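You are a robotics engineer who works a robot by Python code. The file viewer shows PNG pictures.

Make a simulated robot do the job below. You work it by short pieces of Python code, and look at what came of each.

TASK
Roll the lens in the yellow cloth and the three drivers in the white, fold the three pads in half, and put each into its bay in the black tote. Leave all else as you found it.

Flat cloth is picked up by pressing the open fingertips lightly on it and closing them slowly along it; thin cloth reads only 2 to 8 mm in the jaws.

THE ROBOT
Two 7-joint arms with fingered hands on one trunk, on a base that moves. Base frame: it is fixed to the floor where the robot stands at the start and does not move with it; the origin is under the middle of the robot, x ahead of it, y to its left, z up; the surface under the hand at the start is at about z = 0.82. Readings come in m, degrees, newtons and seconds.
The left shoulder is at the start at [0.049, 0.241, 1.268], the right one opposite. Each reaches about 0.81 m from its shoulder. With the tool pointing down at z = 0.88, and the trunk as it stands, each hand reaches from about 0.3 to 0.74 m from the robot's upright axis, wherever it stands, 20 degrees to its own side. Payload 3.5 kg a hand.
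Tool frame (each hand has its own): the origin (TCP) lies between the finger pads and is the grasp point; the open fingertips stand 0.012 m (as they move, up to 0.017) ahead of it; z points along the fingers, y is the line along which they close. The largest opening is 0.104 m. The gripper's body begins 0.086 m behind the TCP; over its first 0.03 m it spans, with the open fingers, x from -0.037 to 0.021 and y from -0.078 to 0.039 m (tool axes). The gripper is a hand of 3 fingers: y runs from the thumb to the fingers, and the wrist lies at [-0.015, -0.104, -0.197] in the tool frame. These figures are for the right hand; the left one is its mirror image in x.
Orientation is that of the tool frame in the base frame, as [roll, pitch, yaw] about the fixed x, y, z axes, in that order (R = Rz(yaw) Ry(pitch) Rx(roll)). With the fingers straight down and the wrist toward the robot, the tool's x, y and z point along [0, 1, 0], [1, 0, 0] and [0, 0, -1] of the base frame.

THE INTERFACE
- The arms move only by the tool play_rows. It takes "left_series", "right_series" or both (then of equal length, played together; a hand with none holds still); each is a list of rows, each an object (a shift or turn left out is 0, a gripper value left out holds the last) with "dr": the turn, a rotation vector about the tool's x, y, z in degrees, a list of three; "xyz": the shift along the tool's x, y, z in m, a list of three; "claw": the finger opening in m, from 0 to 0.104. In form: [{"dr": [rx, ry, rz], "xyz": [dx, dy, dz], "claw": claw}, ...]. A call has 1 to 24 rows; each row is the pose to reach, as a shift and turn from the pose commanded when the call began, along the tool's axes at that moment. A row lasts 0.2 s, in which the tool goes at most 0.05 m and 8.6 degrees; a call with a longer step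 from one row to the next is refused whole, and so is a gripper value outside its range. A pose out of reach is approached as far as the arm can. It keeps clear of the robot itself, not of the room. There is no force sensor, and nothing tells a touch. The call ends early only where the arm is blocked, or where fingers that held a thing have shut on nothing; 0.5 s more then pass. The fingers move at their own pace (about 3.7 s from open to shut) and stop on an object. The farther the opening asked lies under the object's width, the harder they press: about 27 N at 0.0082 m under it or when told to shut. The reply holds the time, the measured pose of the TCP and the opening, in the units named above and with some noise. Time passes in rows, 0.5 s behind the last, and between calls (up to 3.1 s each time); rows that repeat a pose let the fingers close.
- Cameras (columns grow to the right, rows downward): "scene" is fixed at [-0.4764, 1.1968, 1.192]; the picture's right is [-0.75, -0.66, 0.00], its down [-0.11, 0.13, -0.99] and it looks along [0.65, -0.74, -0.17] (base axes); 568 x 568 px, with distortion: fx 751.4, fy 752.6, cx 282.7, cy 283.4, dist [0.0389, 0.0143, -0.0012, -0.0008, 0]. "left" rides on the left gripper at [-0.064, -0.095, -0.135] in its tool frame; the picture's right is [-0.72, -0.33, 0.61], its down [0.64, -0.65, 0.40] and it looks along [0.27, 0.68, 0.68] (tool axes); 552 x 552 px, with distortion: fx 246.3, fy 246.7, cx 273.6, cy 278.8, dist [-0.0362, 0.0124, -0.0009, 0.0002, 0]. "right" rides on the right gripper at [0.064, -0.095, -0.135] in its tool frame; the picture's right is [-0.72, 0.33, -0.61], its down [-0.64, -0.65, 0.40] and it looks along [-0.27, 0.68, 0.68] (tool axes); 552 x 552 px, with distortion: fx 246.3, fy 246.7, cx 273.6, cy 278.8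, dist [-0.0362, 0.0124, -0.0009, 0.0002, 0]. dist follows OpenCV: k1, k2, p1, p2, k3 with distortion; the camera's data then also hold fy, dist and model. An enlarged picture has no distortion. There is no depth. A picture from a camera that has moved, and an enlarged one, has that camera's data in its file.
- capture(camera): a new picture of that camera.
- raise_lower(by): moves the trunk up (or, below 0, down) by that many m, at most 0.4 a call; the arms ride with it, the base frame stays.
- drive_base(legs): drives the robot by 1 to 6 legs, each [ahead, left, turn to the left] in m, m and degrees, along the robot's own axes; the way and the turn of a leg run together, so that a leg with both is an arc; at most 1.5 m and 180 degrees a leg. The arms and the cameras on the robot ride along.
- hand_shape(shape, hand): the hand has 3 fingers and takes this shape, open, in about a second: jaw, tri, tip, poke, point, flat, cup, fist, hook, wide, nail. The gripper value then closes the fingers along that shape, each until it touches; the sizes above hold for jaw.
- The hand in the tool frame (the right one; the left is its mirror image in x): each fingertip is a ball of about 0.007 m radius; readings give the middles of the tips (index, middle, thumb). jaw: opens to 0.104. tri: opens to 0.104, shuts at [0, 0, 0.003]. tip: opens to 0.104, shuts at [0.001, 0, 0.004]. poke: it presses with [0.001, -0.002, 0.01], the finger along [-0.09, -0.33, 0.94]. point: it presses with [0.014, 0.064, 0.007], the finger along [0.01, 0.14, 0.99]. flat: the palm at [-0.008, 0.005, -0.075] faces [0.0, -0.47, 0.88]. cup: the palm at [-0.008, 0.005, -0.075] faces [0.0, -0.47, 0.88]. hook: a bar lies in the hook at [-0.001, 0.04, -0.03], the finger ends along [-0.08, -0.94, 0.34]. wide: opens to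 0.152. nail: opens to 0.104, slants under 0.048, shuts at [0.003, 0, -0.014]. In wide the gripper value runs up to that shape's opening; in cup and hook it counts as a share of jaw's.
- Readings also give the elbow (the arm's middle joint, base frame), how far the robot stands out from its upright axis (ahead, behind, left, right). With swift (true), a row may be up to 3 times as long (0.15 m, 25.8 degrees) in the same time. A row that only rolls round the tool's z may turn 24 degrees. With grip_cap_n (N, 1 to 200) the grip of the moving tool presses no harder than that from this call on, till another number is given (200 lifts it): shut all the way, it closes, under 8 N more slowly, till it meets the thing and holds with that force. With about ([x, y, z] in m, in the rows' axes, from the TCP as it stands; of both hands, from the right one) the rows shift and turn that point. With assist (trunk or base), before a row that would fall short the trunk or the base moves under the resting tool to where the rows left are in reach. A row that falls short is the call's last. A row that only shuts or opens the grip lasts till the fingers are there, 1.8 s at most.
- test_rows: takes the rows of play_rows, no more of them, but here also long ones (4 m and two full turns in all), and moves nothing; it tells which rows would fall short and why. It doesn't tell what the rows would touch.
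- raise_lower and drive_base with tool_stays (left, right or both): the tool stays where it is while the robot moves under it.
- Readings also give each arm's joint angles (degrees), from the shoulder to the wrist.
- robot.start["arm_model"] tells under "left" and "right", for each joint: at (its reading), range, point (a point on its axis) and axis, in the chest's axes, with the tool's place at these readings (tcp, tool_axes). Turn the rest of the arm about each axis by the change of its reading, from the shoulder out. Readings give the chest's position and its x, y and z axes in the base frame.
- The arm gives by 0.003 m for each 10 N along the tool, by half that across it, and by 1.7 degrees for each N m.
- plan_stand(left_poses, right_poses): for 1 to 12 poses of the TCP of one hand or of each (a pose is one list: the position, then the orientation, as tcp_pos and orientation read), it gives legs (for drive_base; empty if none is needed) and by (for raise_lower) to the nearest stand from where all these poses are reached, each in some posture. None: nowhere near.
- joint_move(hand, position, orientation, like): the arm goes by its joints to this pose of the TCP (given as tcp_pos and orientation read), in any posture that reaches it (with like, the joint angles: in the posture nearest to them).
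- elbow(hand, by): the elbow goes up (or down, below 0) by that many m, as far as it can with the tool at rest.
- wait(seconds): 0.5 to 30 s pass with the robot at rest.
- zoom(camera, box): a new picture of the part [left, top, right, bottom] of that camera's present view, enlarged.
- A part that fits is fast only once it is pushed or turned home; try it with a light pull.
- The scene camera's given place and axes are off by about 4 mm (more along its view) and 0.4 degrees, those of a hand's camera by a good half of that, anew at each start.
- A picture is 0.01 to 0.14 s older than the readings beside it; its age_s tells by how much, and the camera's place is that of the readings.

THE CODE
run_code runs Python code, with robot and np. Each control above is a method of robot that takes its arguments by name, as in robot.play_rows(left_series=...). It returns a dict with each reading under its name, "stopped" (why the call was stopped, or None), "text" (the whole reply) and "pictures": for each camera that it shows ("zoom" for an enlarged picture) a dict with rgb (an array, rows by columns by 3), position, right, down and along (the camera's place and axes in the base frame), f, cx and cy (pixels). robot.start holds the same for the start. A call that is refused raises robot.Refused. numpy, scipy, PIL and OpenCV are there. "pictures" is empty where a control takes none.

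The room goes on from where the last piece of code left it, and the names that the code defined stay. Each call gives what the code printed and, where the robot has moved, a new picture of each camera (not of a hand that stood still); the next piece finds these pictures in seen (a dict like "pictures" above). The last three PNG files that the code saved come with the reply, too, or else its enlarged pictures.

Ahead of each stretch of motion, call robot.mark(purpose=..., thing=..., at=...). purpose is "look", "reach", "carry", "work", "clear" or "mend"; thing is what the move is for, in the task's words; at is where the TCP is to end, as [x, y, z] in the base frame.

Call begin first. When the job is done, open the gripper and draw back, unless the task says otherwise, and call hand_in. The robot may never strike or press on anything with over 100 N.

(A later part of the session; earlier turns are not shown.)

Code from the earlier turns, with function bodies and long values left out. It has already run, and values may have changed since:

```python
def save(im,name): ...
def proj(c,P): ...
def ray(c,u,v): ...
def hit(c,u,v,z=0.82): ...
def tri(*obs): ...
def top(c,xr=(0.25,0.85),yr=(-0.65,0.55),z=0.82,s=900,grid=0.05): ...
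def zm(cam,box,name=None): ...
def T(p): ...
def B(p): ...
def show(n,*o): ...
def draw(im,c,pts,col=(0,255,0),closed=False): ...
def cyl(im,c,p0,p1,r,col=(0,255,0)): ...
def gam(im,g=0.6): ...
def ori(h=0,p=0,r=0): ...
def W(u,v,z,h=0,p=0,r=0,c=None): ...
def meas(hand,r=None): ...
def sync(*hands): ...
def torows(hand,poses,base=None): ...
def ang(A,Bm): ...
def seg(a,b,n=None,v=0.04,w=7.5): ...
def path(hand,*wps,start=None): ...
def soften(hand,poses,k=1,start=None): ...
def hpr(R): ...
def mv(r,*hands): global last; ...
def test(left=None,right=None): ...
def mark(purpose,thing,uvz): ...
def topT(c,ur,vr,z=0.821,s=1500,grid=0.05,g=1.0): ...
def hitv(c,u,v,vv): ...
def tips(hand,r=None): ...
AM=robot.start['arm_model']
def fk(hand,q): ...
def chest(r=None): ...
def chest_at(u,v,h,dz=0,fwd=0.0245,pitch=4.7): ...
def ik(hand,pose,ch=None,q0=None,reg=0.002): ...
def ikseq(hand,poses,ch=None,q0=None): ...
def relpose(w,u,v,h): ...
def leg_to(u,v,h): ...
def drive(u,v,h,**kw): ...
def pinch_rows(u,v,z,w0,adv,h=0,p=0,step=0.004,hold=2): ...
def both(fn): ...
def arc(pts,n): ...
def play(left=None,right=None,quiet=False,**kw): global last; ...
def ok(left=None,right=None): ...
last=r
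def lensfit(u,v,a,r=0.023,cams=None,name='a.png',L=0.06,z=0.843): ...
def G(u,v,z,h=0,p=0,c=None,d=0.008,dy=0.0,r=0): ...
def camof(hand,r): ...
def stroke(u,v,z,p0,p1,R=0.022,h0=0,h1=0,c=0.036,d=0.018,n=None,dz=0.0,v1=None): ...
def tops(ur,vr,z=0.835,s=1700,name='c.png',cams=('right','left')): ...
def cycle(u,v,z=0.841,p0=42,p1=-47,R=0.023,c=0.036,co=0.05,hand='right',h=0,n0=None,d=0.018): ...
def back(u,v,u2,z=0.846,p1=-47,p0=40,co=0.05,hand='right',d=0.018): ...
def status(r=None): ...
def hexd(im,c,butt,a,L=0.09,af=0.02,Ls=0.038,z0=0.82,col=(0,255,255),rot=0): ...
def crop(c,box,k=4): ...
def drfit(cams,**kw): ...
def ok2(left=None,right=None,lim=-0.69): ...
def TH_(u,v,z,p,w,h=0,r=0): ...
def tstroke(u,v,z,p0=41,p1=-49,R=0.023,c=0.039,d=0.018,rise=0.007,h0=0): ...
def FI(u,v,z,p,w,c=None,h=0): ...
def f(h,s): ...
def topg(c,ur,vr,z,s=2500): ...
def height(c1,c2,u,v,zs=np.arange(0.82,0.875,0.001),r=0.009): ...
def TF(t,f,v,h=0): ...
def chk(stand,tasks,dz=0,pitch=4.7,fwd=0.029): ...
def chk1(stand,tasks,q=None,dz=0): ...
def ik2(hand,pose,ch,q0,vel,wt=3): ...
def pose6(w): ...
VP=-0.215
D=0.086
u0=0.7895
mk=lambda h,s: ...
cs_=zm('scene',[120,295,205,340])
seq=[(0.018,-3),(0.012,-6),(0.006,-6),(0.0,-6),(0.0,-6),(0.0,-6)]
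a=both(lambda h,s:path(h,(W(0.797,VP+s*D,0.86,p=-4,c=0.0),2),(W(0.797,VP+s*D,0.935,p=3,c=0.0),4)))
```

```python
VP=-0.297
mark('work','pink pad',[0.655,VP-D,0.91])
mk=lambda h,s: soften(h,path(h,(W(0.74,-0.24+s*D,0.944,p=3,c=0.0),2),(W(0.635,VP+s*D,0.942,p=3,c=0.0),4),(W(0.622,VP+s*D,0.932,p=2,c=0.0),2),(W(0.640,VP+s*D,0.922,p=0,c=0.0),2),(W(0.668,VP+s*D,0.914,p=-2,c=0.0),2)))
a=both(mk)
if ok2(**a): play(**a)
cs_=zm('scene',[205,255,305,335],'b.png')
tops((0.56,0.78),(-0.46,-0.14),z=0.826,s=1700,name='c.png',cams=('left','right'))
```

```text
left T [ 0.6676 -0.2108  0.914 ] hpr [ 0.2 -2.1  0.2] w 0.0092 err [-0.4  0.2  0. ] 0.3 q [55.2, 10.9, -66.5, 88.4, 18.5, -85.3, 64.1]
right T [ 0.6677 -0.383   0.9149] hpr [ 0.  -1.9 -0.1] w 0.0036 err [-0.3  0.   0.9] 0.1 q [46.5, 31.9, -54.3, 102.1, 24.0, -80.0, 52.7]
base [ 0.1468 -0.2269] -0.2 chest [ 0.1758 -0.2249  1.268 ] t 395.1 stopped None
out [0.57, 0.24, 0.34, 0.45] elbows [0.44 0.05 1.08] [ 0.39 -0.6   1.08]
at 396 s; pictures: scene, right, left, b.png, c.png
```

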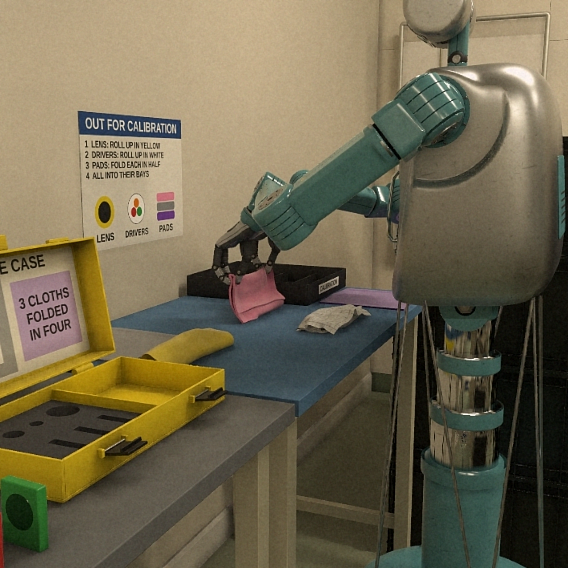

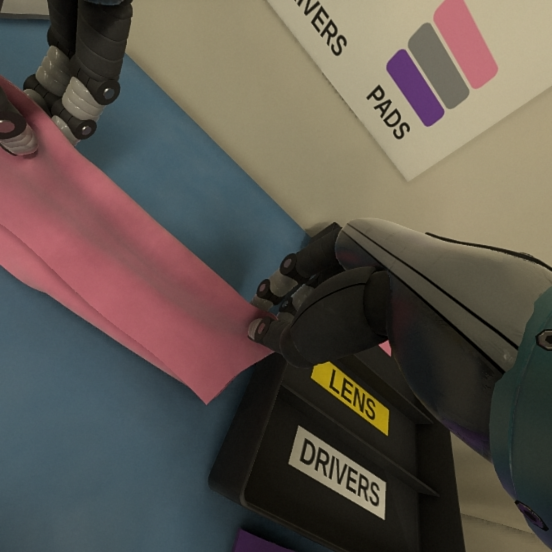

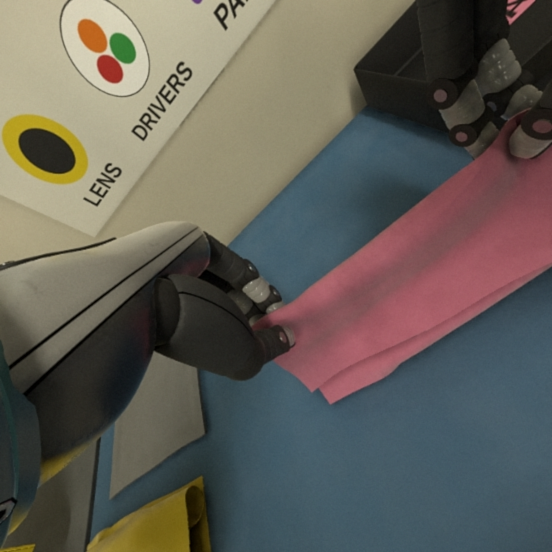

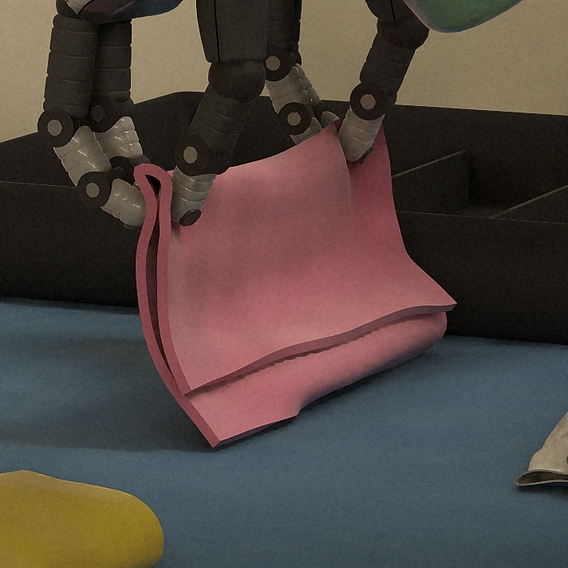

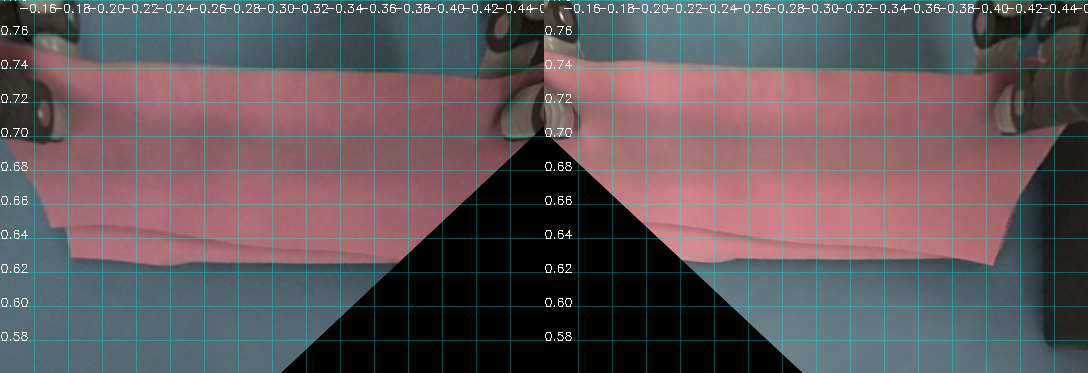

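```python
mark('mend','pink pad',[0.61,VP-D,0.94])
mk=lambda h,s: path(h,(W(0.655,VP+s*D,0.938,p=0,c=0.0),2),(W(0.605,VP+s*D,0.944,p=-6,c=0.0),3))
a=both(mk)
if ok2(**a): play(**a)
cs_=zm('scene',[225,250,325,335],'b.png')
for px in[(140,420)]: print(T(hit(cs_,*px)))
```

```text
left T [ 0.6047 -0.211   0.9438] hpr [ 0.2 -6.1  0.3] w 0.0091 err [-0.3  0.  -0.2] 0.4 q [54.0, 13.1, -65.7, 103.4, 22.1, -98.9, 68.0]
right T [ 0.605  -0.3829  0.9439] hpr [-0.2 -5.9 -0. ] w 0.0035 err [-0.   0.1 -0.1] 0.2 q [45.3, 36.3, -53.4, 117.1, 28.7, -91.9, 57.8]
base [ 0.1469 -0.2269] -0.2 chest [ 0.1762 -0.2251  1.2677] t 398.0 stopped None
out [0.51, 0.24, 0.34, 0.47] elbows [0.43 0.06 1.08] [ 0.38 -0.63  1.08]
[ 0.6675 -0.2775  0.82  ]
at 399 s; pictures: scene, right, left, b.png
```

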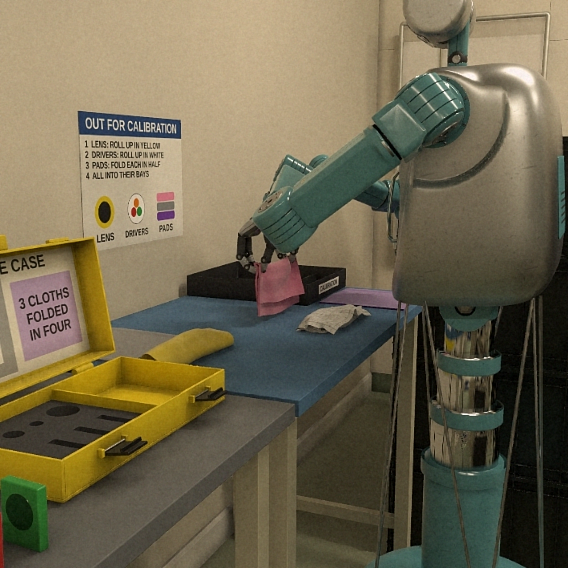

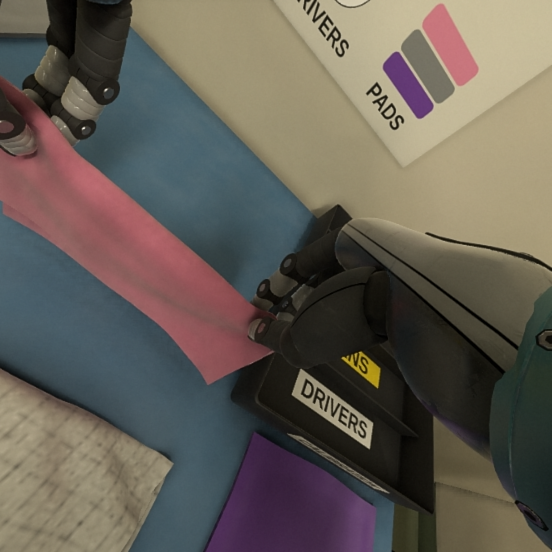

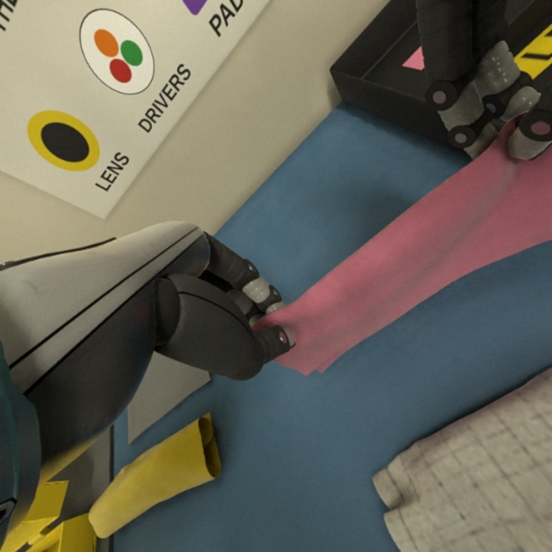

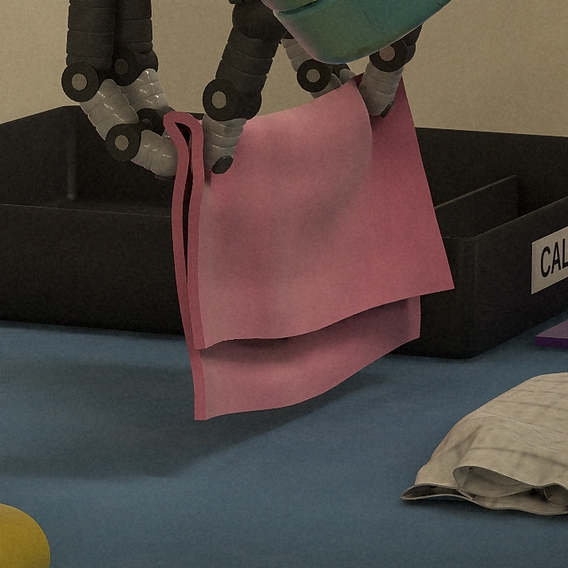

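```python
mark('work','pink pad',[0.635,VP-D,0.905])
mk=lambda h,s: path(h,(W(0.618,VP+s*D,0.934,p=-7,c=0.0),1),(W(0.660,VP+s*D,0.922,p=-8,c=0.0),3),(W(0.674,VP+s*D,0.911,p=-8,c=0.0),2),(W(0.655,VP+s*D,0.905,p=-7,c=0.0),2),(W(0.636,VP+s*D,0.905,p=-6,c=0.0),2))
a=both(mk)
if ok2(**a): play(**a)
cs_=zm('scene',[215,255,315,335],'b.png')
```

```text
left T [ 0.6361 -0.2114  0.9055] hpr [ 0.1 -5.9  0. ] w 0.0091 err [ 0.1 -0.4  0.5] 0.1 q [53.2, 11.9, -66.8, 92.7, 20.5, -89.0, 65.4]
right T [ 0.6358 -0.3824  0.9056] hpr [-0.2 -6.1  0. ] w 0.0035 err [-0.2  0.6  0.6] 0.2 q [44.3, 33.1, -54.1, 106.1, 26.1, -83.9, 54.1]
base [ 0.1468 -0.2269] -0.2 chest [ 0.1759 -0.2249  1.2679] t 401.8 stopped None
out [0.54, 0.24, 0.34, 0.46] elbows [0.43 0.05 1.08] [ 0.38 -0.61  1.07]
at 403 s; pictures: scene, right, left, b.png
```

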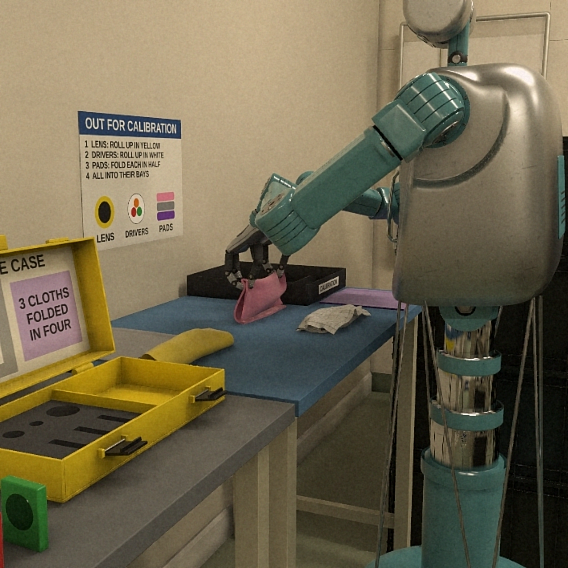

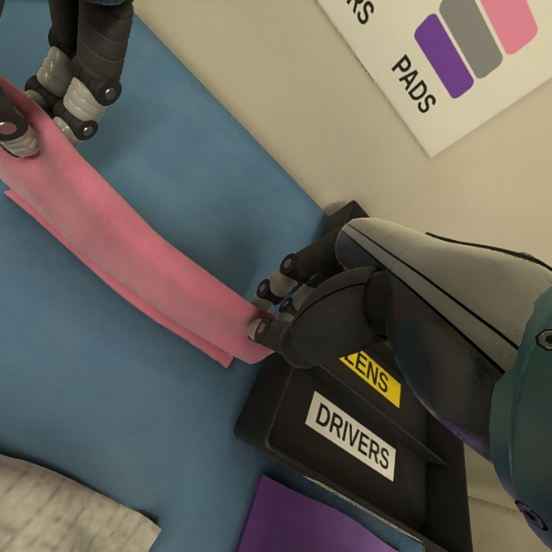

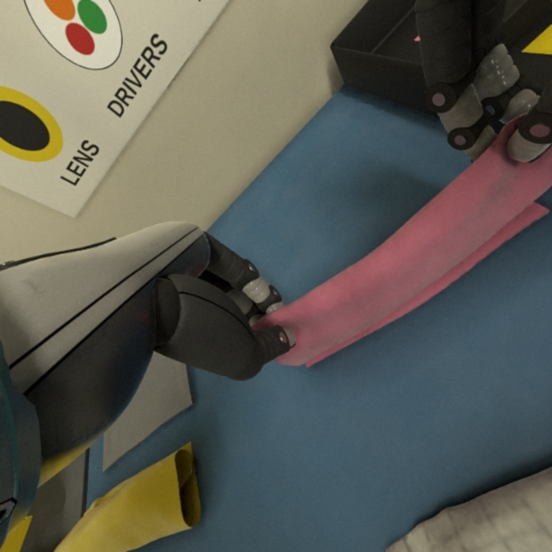

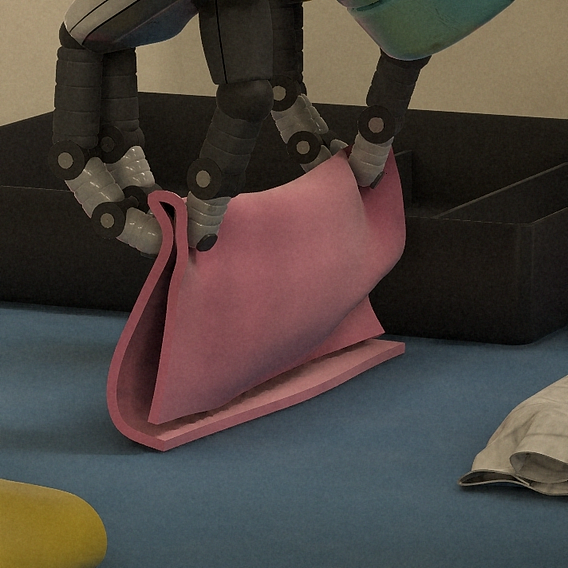

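```python
mark('work','pink pad',[0.71,VP-D,0.845])
A=arc([(0.636,0.9055,-6,0),(0.660,0.900,-9,0),(0.684,0.885,-15,0),(0.701,0.864,-21,0),(0.708,0.846,-24,0)],8)
a=both(lambda h,s:[W(x[0],VP+s*D,x[1],p=x[2],c=0.0) for x in A])
if ok2(**a): play(**a)
cs_=zm('scene',[175,265,285,335],'b.png')
print(np.round(T(tips('left')),4),np.round(T(tips('right')),4))
```

```text
left T [ 0.7078 -0.2108  0.8464] hpr [  0.  -24.    0.1] w 0.0078 err [-0.2  0.2  0.4] 0.1 q [66.8, -8.1, -66.4, 30.7, 44.5, -68.9, 38.9]
right T [ 0.7081 -0.3832  0.8467] hpr [ -0.2 -24.    0.1] w 0.0034 err [ 0.1 -0.2  0.7] 0.2 q [57.5, 14.6, -53.6, 55.8, 40.4, -76.5, 31.2]
base [ 0.1468 -0.2269] -0.2 chest [ 0.1758 -0.225   1.2684] t 406.7 stopped None
out [0.64, 0.24, 0.3, 0.37] elbows [ 0.46 -0.05  1.14] [ 0.44 -0.52  1.1 ]
[[ 0.7163 -0.2128  0.8388]
 [ 0.715  -0.1997  0.8404]
 [ 0.7028 -0.2103  0.8477]] [[ 0.7151 -0.371   0.8395]
 [ 0.7127 -0.3924  0.8431]
 [ 0.7026 -0.3792  0.8468]]
at 408 s; pictures: scene, right, left, b.png
```

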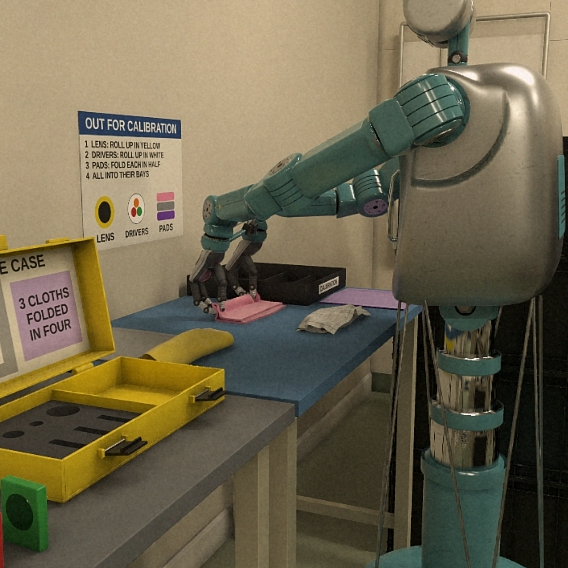

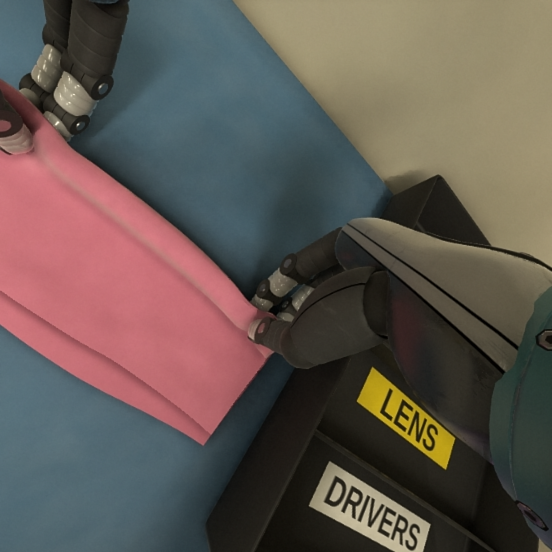

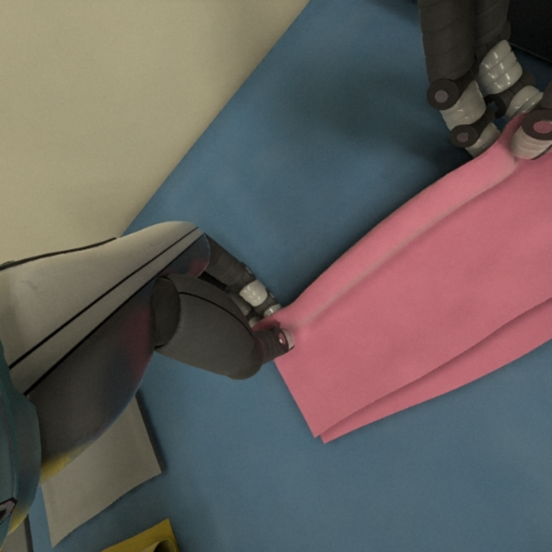

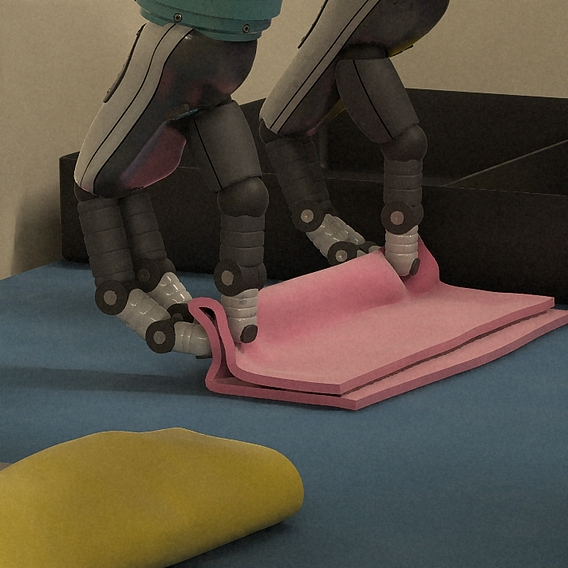

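```python
mark('clear','pink pad',[0.72,VP-D,0.90])
a=both(lambda h,s:path(h,(TH_(0.703,VP+s*D,0.847,-21,0.014),1),(TH_(0.707,VP+s*D,0.846,-12,0.040),4),(TH_(0.708,VP+s*D,0.858,-8,0.046),1),(W(0.725,VP+s*D,0.905,p=0,c=0.056),2)))
if ok2(**a): play(**a)
cs_=zm('scene',[175,265,285,335],'b.png')
tops((0.58,0.80),(-0.46,-0.14),z=0.828,s=1700,name='c.png',cams=('left','right'))
```

```text
left T [ 0.7249 -0.2112  0.9057] hpr [-0.   0.2 -0.1] w 0.0542 err [-0.1 -0.2  0.7] 0.2 q [69.5, 9.9, -83.3, 73.2, 30.5, -69.8, 71.2]
right T [ 0.7245 -0.383   0.9054] hpr [0.  0.1 0. ] w 0.0542 err [-0.5 -0.   0.4] 0.1 q [51.2, 27.0, -55.3, 87.5, 24.2, -71.5, 48.5]
base [ 0.1469 -0.2269] -0.2 chest [ 0.1765 -0.225   1.2674] t 411.2 stopped None
out [0.65, 0.24, 0.33, 0.43] elbows [0.47 0.04 1.14] [ 0.41 -0.58  1.08]
at 411 s; pictures: scene, right, left, b.png, c.png
```

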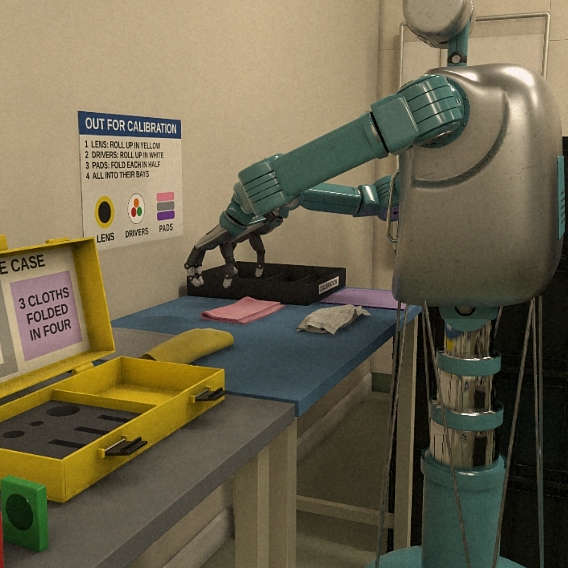

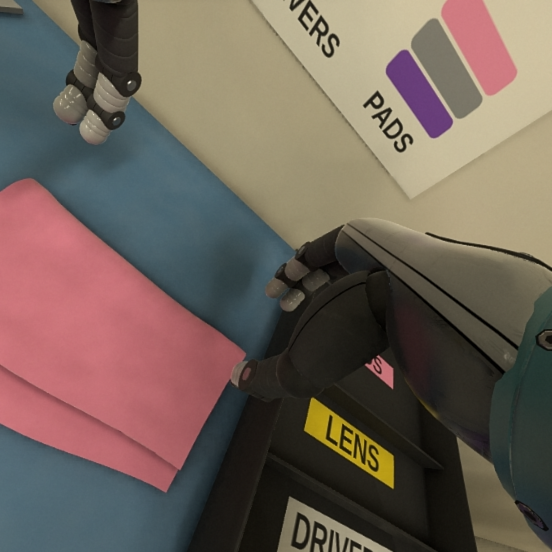

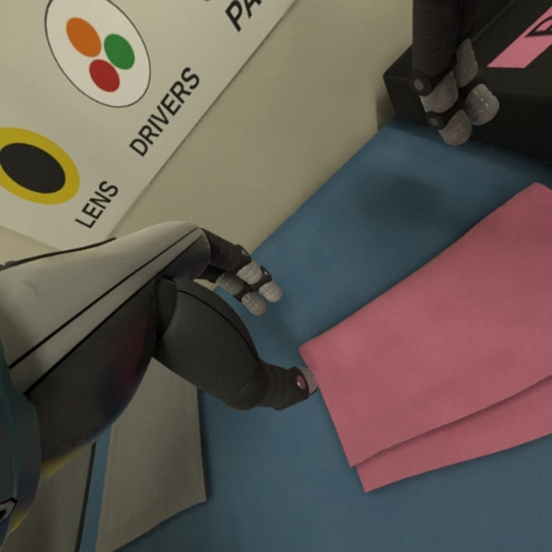

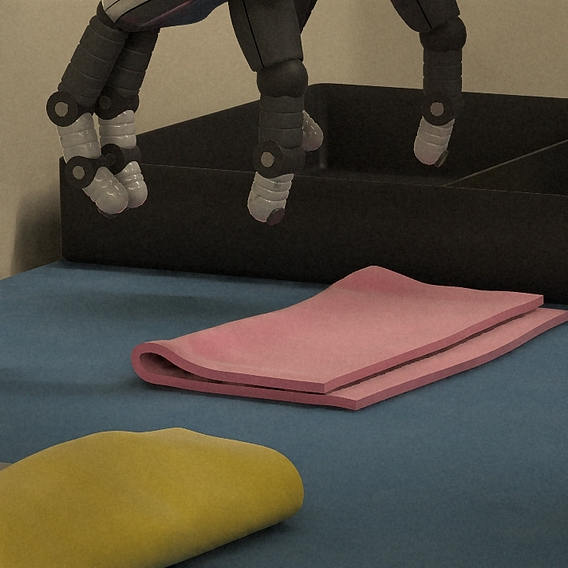

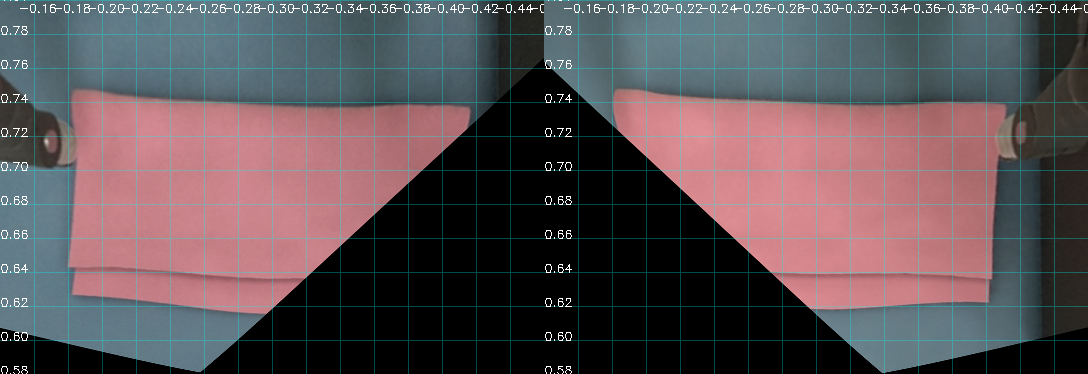

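```python
rgL=np.array(AM['left']['range'])
def mg(h,q): r=np.array(AM[h]['range']); m=np.minimum(q-r[:,0],r[:,1]-q); return '%d(j%d)'%(m.min(),m.argmin()+1)
D=0.084
seqP=[('pinch',0.4525,0.836,0),('up',0.44,0.94,0),('touch',0.39,0.925,-6),('lay',0.46,0.846,-22)]
for st in[(0.06,-0.38,-10),(0.08,-0.40,-8),(0.10,-0.38,-15),(0.08,-0.36,-20),(0.05,-0.42,-5)]:
    print(st); ch=chest_at(*st,fwd=0.029); ql=last['left_joint angles']; qr=last['right_joint angles']
    for i,(n,u,z,p) in enumerate(seqP):
        ql,e,a,el=ik('left',W(u,-0.592+D,z,p=p),ch,ql)
        qr,e2,a2,er=ik2('right',W(u,-0.592-D,z,p=p),ch,qr,-0.65) if i==0 else ik('right',W(u,-0.592-D,z,p=p),ch,qr)
        print('   %-6s L e%.3f %s m%s | R e%.3f %s m%s'%(n,e,np.round(el,2),mg('left',ql),e2,np.round(er,2),mg('right',qr)), np.round(qr).astype(int))
```

```text
(0.06, -0.38, -10)
   pinch  L e0.000 [ 0.37 -0.22  1.07] m22(j6) | R e0.000 [ 0.08 -0.65  0.97] m27(j2) [  2   4   0 112  10 -73  -8]
   up     L e0.000 [ 0.39 -0.22  1.1 ] m6(j6) | R e0.000 [ 0.11 -0.66  0.97] m15(j4) [  9   5   1 128  11 -95  -5]
   touch  L e0.000 [ 0.38 -0.23  1.08] m3(j6) | R e0.000 [ 0.08 -0.66  0.97] m10(j4) [   3    6    2  133   12 -101   -5]
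   lay    L e0.000 [ 0.38 -0.22  1.08] m23(j2) | R e0.000 [ 0.17 -0.66  0.99] m17(j6) [ 20   4  -4  97   7 -98  -5]
(0.08, -0.4, -8)
   pinch  L e0.000 [ 0.38 -0.22  1.06] m20(j6) | R e0.000 [ 0.08 -0.65  0.97] m24(j2) [ -4   1   1 118   7 -73  -8]
   up     L e0.000 [ 0.4  -0.22  1.09] m3(j6) | R e0.000 [ 0.12 -0.66  0.97] m9(j4) [  4   2   2 135   8 -97  -6]
   touch  L e0.000 [ 0.39 -0.23  1.08] m1(j6) | R e0.000 [ 0.08 -0.66  0.97] m4(j4) [  -2    3    3  139    8 -101   -6]
   lay    L e0.000 [ 0.39 -0.22  1.07] m23(j6) | R e0.000 [ 0.17 -0.66  0.98] m14(j6) [  15    2   -2  105    4 -100   -5]
(0.1, -0.38, -15)
   pinch  L e0.000 [ 0.42 -0.22  1.06] m14(j6) | R e0.000 [ 0.08 -0.65  0.97] m28(j2) [ -1   5  -5 115  10 -73  -8]
   up     L e0.000 [ 0.46 -0.24  1.12] m1(j6) | R e0.000 [ 0.11 -0.66  0.97] m12(j4) [  6   6  -4 132  12 -96  -4]
   touch  L e0.000 [ 0.45 -0.25  1.11] m1(j6) | R e0.000 [ 0.08 -0.66  0.97] m7(j4) [   1    8   -2  137   13 -101   -4]
   lay    L e0.000 [ 0.46 -0.22  1.1 ] m25(j6) | R e0.000 [ 0.17 -0.67  0.98] m16(j6) [ 18   4  -9 102   8 -99  -4]
(0.08, -0.36, -20)
   pinch  L e0.000 [ 0.42 -0.22  1.06] m15(j6) | R e0.000 [ 0.08 -0.65  0.97] m30(j2) [  9   7 -10 106  13 -72  -8]
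   up     L e0.000 [ 0.45 -0.24  1.11] m1(j6) | R e0.000 [ 0.11 -0.67  0.98] m21(j6) [ 15   8  -9 122  15 -93  -4]
   touch  L e0.000 [ 0.45 -0.25  1.11] m1(j6) | R e0.000 [ 0.08 -0.67  0.97] m15(j6) [  9  10  -8 127  16 -99  -3]
   lay    L e0.000 [ 0.45 -0.21  1.1 ] m25(j6) | R e0.000 [ 0.17 -0.66  1.  ] m19(j6) [ 26   4 -14  90  11 -95  -4]
(0.05, -0.42, -5)
   pinch  L e0.000 [ 0.35 -0.22  1.07] m25(j6) | R e0.000 [ 0.08 -0.65  0.97] m20(j2) [ -1  -3   3 115   3 -73  -9]
   up     L e0.000 [ 0.37 -0.22  1.1 ] m9(j6) | R e0.000 [ 0.12 -0.65  0.97] m12(j4) [  6  -3   2 132   2 -96  -7]
   touch  L e0.000 [ 0.36 -0.22  1.09] m5(j6) | R e0.000 [ 0.08 -0.65  0.97] m7(j4) [   0   -2    3  137    2 -102   -8]
   lay    L e0.000 [ 0.36 -0.23  1.08] m24(j2) | R e0.000 [ 0.17 -0.66  0.98] m15(j6) [ 17  -2   1 101  -1 -99  -6]
at 411 s; pictures: none, as the robot has not moved
```

```python
ST=(0.04,-0.39,-8); VQ=-0.592
mark('reach','purple pad',[0.4525,VQ-D,0.91])
mv(robot.elbow(hand='right',by=-0.10),'right')
tl=relpose(W(0.4525,VQ+D,0.91,c=0.076),*ST); tr=relpose(W(0.4525,VQ-D,0.91,c=0.076),*ST)
print(T(tl[0]),T(tr[0]))
L=path('left',(tl,5)); R=path('right',(tr,5))
q=last['right_joint angles']
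for w in R: q,e,a,el=ik('right',w,q0=q)
print(np.round(q),el)
q,e,a,el=ik('right',W(0.4525,VQ-D,0.91),chest_at(*ST,fwd=0.029),q); print('at stand',np.round(q),el)
```

```text
left T [ 0.7246 -0.2111  0.9055] hpr [-0.   0.1 -0.1] w 0.0542 err [-0.4 -0.1  0.5] 0.1 q [69.4, 9.8, -83.4, 72.8, 30.6, -69.5, 71.0]
right T [ 0.7247 -0.3829  0.9054] hpr [0.  0.  0.1] w 0.0542 err [0. 0. 0.] 0.0 q [34.8, 6.5, -20.8, 87.0, 3.8, -78.1, 20.6]
base [ 0.1469 -0.2269] -0.2 chest [ 0.1758 -0.2252  1.2685] t 412.6 stopped None
out [0.65, 0.24, 0.33, 0.33] elbows [0.47 0.04 1.14] [ 0.37 -0.49  1.02]
[ 0.5716 -0.2878  0.91  ] [ 0.5944 -0.4543  0.91  ]
[ 11.  22. -12. 121.  17. -84.  14.] [ 0.2554 -0.5743  0.9904]
at stand [ 11.  22. -12. 120.  17. -84.  14.] [ 0.1    -0.7494  0.9915]
at 413 s; pictures: scene
```

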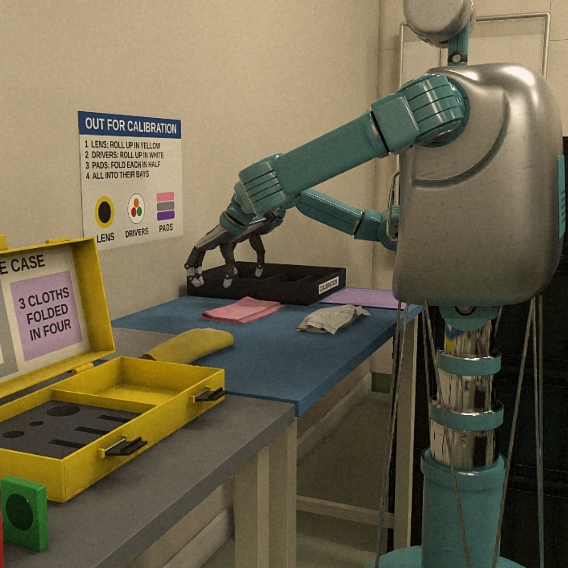

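```python
if ok2(left=L,right=R): play(left=L,right=R,quiet=True)
mv(robot.elbow(hand='right',by=-0.06),'right')
q,e,a,el=ik('right',W(0.4525,VQ-D,0.91),chest_at(*ST,fwd=0.029),last['right_joint angles']); print('at stand',np.round(q),el)
```

```text
left T [ 0.5714 -0.2875  0.9104] hpr [ 7.7 -0.  -0.1] w 0.0729 err [-0.1  0.4  0.4] 0.1 q [62.4, 1.3, -88.1, 94.9, 21.0, -98.7, 95.8]
right T [ 0.5948 -0.4543  0.91  ] hpr [7.9 0.  0. ] w 0.0748 err [0. 0. 0.] 0.0 q [9.7, 8.3, -1.8, 120.5, 10.9, -87.8, -0.8]
base [ 0.1469 -0.2269] -0.2 chest [ 0.1759 -0.2246  1.2681] t 415.1 stopped None
out [0.52, 0.24, 0.3, 0.34] elbows [ 0.45 -0.01  1.11] [ 0.25 -0.51  0.97]
at stand [ 10.   8.  -2. 120.  10. -87.  -1.] [ 0.1026 -0.6829  0.973 ]
at 415 s; pictures: scene, right, left
```

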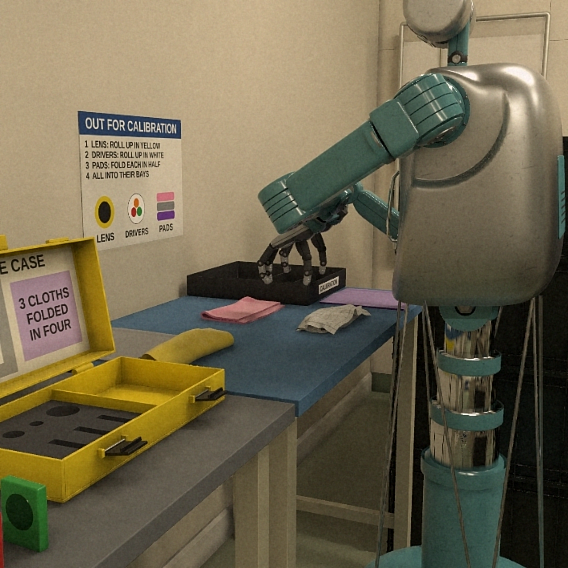

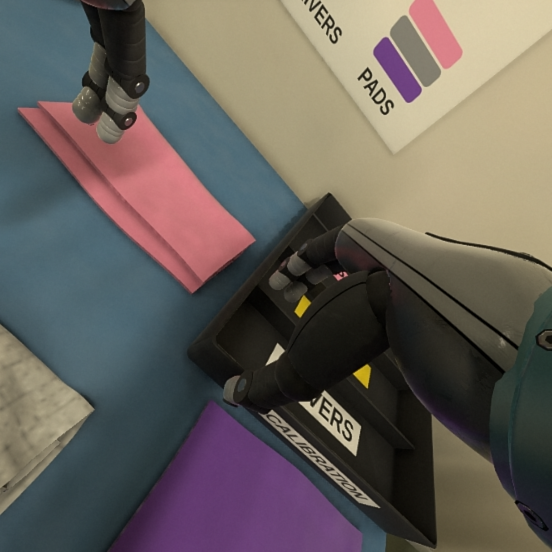

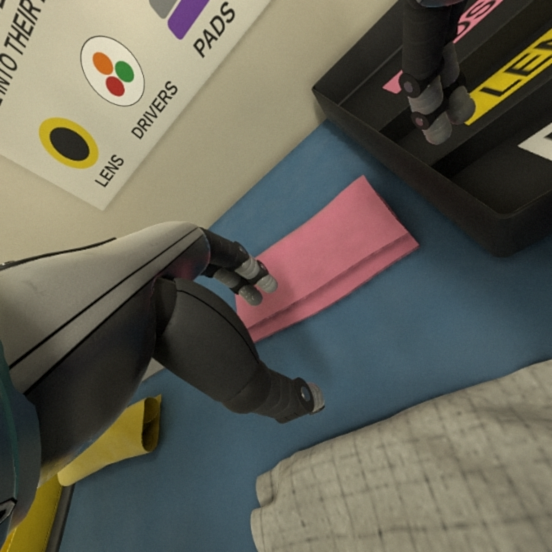

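```python
mark('reach','purple pad',[0.4525,VQ-D,0.91])
drive(*ST)
tops((0.30,0.62),(-0.76,-0.42),z=0.826,s=1600,name='c.png',cams=('left','right'))
```

```text
leg [-0.0950131774607613, -0.1704636782379668, -7.800000000000002]
left T [ 0.4519 -0.5117  0.9107] hpr [-0.3 -0.  -0.1] w 0.0729 err [0. 0. 0.] 0.0 q [62.4, 1.3, -88.1, 95.0, 21.0, -98.6, 95.8]
right T [ 0.4518 -0.6801  0.9099] hpr [ 0.   0.  -0.1] w 0.0748 err [0. 0. 0.] 0.0 q [9.7, 8.5, -2.1, 120.5, 10.8, -87.8, -0.6]
base [ 0.0342 -0.3931] -8.0 chest [ 0.0685 -0.3952  1.2681] t 417.0 stopped None
out [0.52, 0.24, 0.3, 0.34] elbows [ 0.37 -0.22  1.11] [ 0.1  -0.69  0.97]
at 417 s; pictures: scene, right, left, c.png
```

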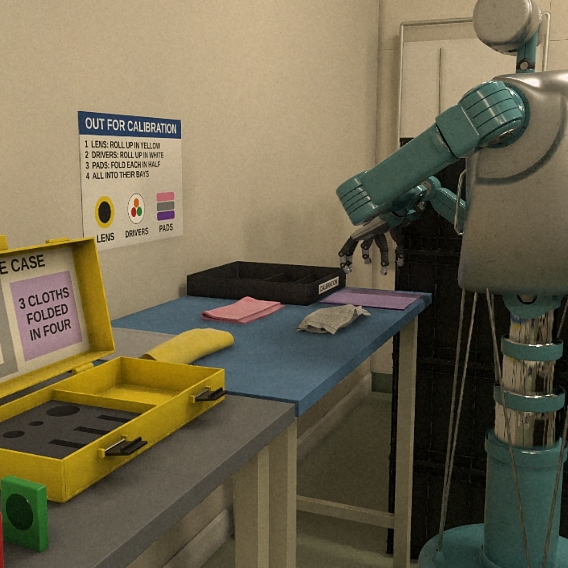

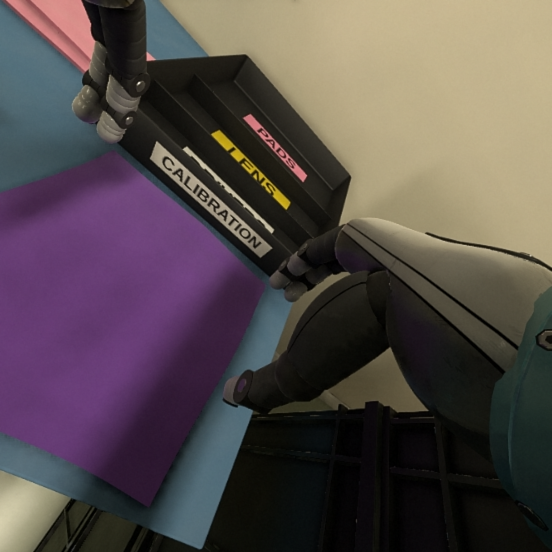

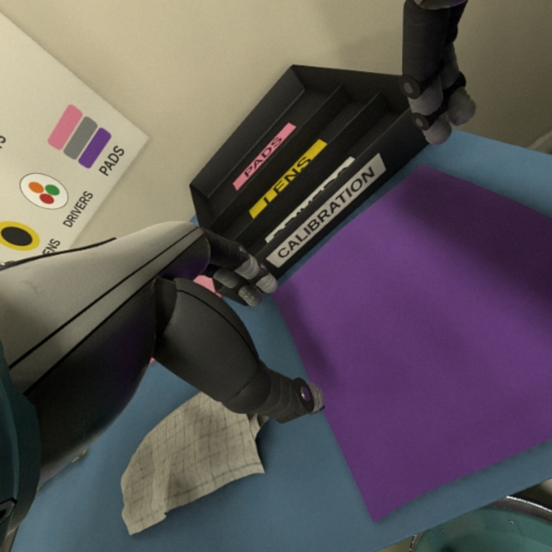

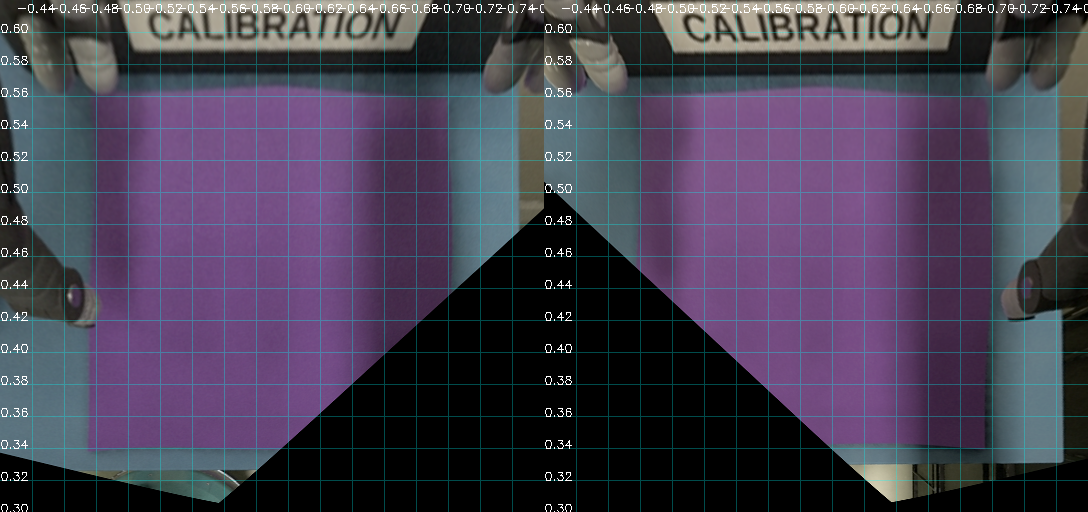

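```python
VQ=-0.589; u0=0.451
mark('reach','purple pad',[u0,VQ-D,0.832])
mk=lambda h,s: path(h,(W(u0,VQ+s*D,0.872,c=0.076),1),(W(u0,VQ+s*D,0.845,c=0.076),1),(W(u0,VQ+s*D,0.8320,p=-0.3,c=0.076),2))+[W(u0,VQ+s*D,0.8320,p=-0.3,c=w) for w in np.linspace(0.071,0.046,6)]
a=both(mk)
if ok2(**a,lim=-0.70): play(**a)
zm('scene',[315,255,435,325],'b.png')
tops((0.32,0.60),(-0.74,-0.44),z=0.826,s=1800,name='c.png',cams=('left','right'))
print(np.round(T(tips('left')),4),np.round(T(tips('right')),4))
```

```text
left T [ 0.4495 -0.5059  0.8338] hpr [ 0.  -0.1 -0.1] w 0.0494 err [-1.5 -0.9  1.8] 0.2 q [56.1, 1.2, -93.0, 86.0, 14.8, -88.9, 98.0]
right T [ 0.4512 -0.6728  0.8333] hpr [-0.   0.1 -0.2] w 0.0274 err [0.2 0.2 1.3] 0.4 q [4.8, 13.6, -8.7, 110.3, 10.5, -70.7, 5.3]
base [ 0.0339 -0.3936] -8.0 chest [ 0.0681 -0.395   1.268 ] t 422.7 stopped None
out [0.51, 0.24, 0.3, 0.37] elbows [ 0.35 -0.21  1.08] [ 0.07 -0.71  0.97]
[[ 0.4806 -0.5117  0.8295]
 [ 0.4793 -0.4941  0.8306]
 [ 0.4155 -0.5063  0.8313]] [[ 0.4688 -0.668   0.8301]
 [ 0.4732 -0.6838  0.831 ]
 [ 0.436  -0.672   0.8314]]
at 423 s; pictures: scene, right, left, b.png, c.png
```

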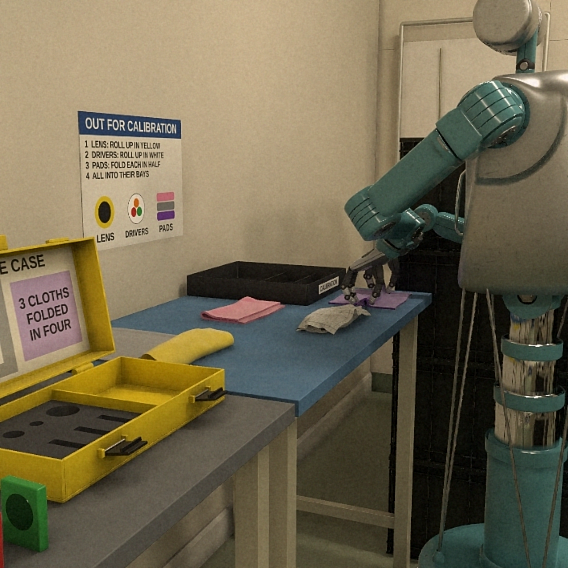

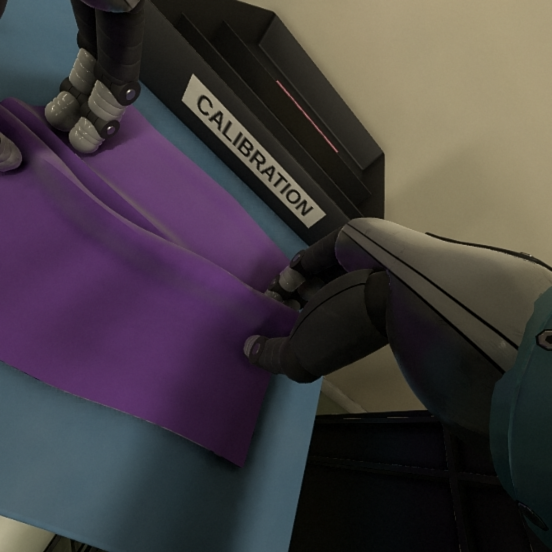

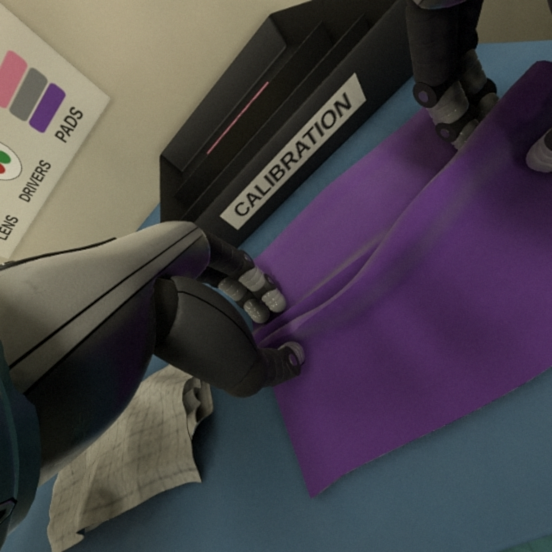

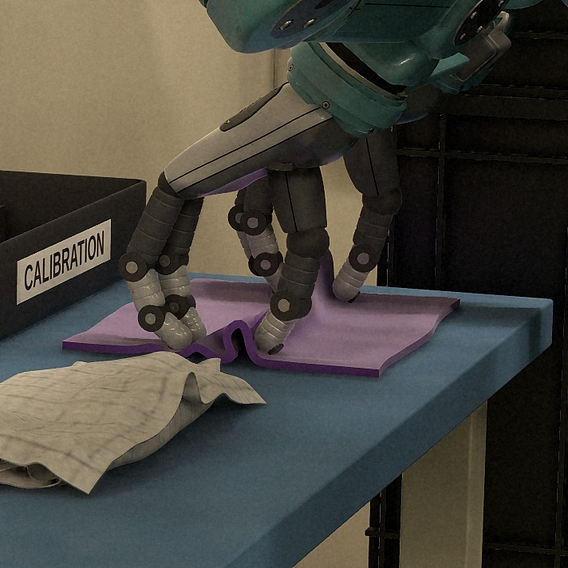

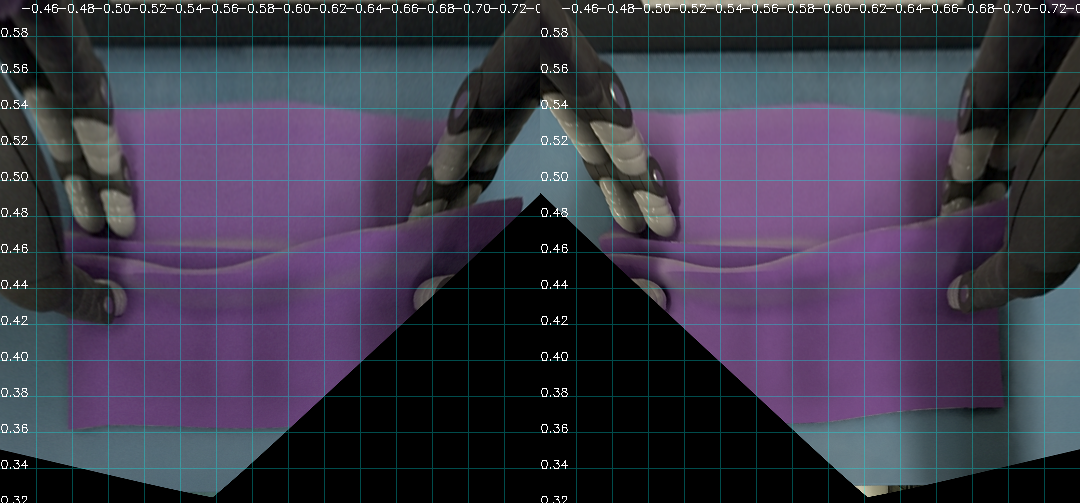

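```python
mark('work','purple pad',[0.42,VQ-D,0.925])
L=[W(0.451,VQ+D,0.8325,c=w) for w in (0.026,0.020,0.014,0.008,0.0,0.0,0.0)]
R=[W(0.453,VQ-D,0.8325,c=w) for w in (0.020,0.016,0.012,0.006,0.0,0.0,0.0)]
L+=path('left',(W(0.450,VQ+D,0.86,c=0.0),2),(W(0.43,VQ+D,0.915,c=0.0),3),start=L[-1])
R+=path('right',(W(0.452,VQ-D,0.86,c=0.0),2),(W(0.43,VQ-D,0.915,c=0.0),3),start=R[-1])
if ok2(left=L,right=R,lim=-0.725): play(left=L,right=R)
zm('scene',[325,240,435,320],'b.png')
print(np.round(T(tips('left')),4),np.round(T(tips('right')),4))
```

```text
left T [ 0.43   -0.5054  0.9148] hpr [ 0.1  0.  -0.1] w 0.0062 err [-0.  -0.4 -0.2] 0.1 q [60.8, 1.8, -88.1, 99.9, 19.6, -103.1, 97.4]
right T [ 0.4294 -0.6727  0.9146] hpr [ 0.   0.  -0.1] w 0.0083 err [-0.6  0.3 -0.4] 0.1 q [6.7, 15.5, -6.6, 126.0, 13.3, -88.0, 7.6]
base [ 0.0339 -0.3936] -8.0 chest [ 0.0688 -0.3951  1.268 ] t 426.3 stopped None
out [0.48, 0.24, 0.3, 0.38] elbows [ 0.37 -0.21  1.1 ] [ 0.08 -0.72  0.98]
[[ 0.4424 -0.5089  0.9105]
 [ 0.4356 -0.4945  0.9126]
 [ 0.4256 -0.5054  0.9139]] [[ 0.441  -0.6694  0.9118]
 [ 0.4383 -0.6829  0.9115]
 [ 0.4245 -0.6726  0.9142]]
at 427 s; pictures: scene, right, left, b.png
```

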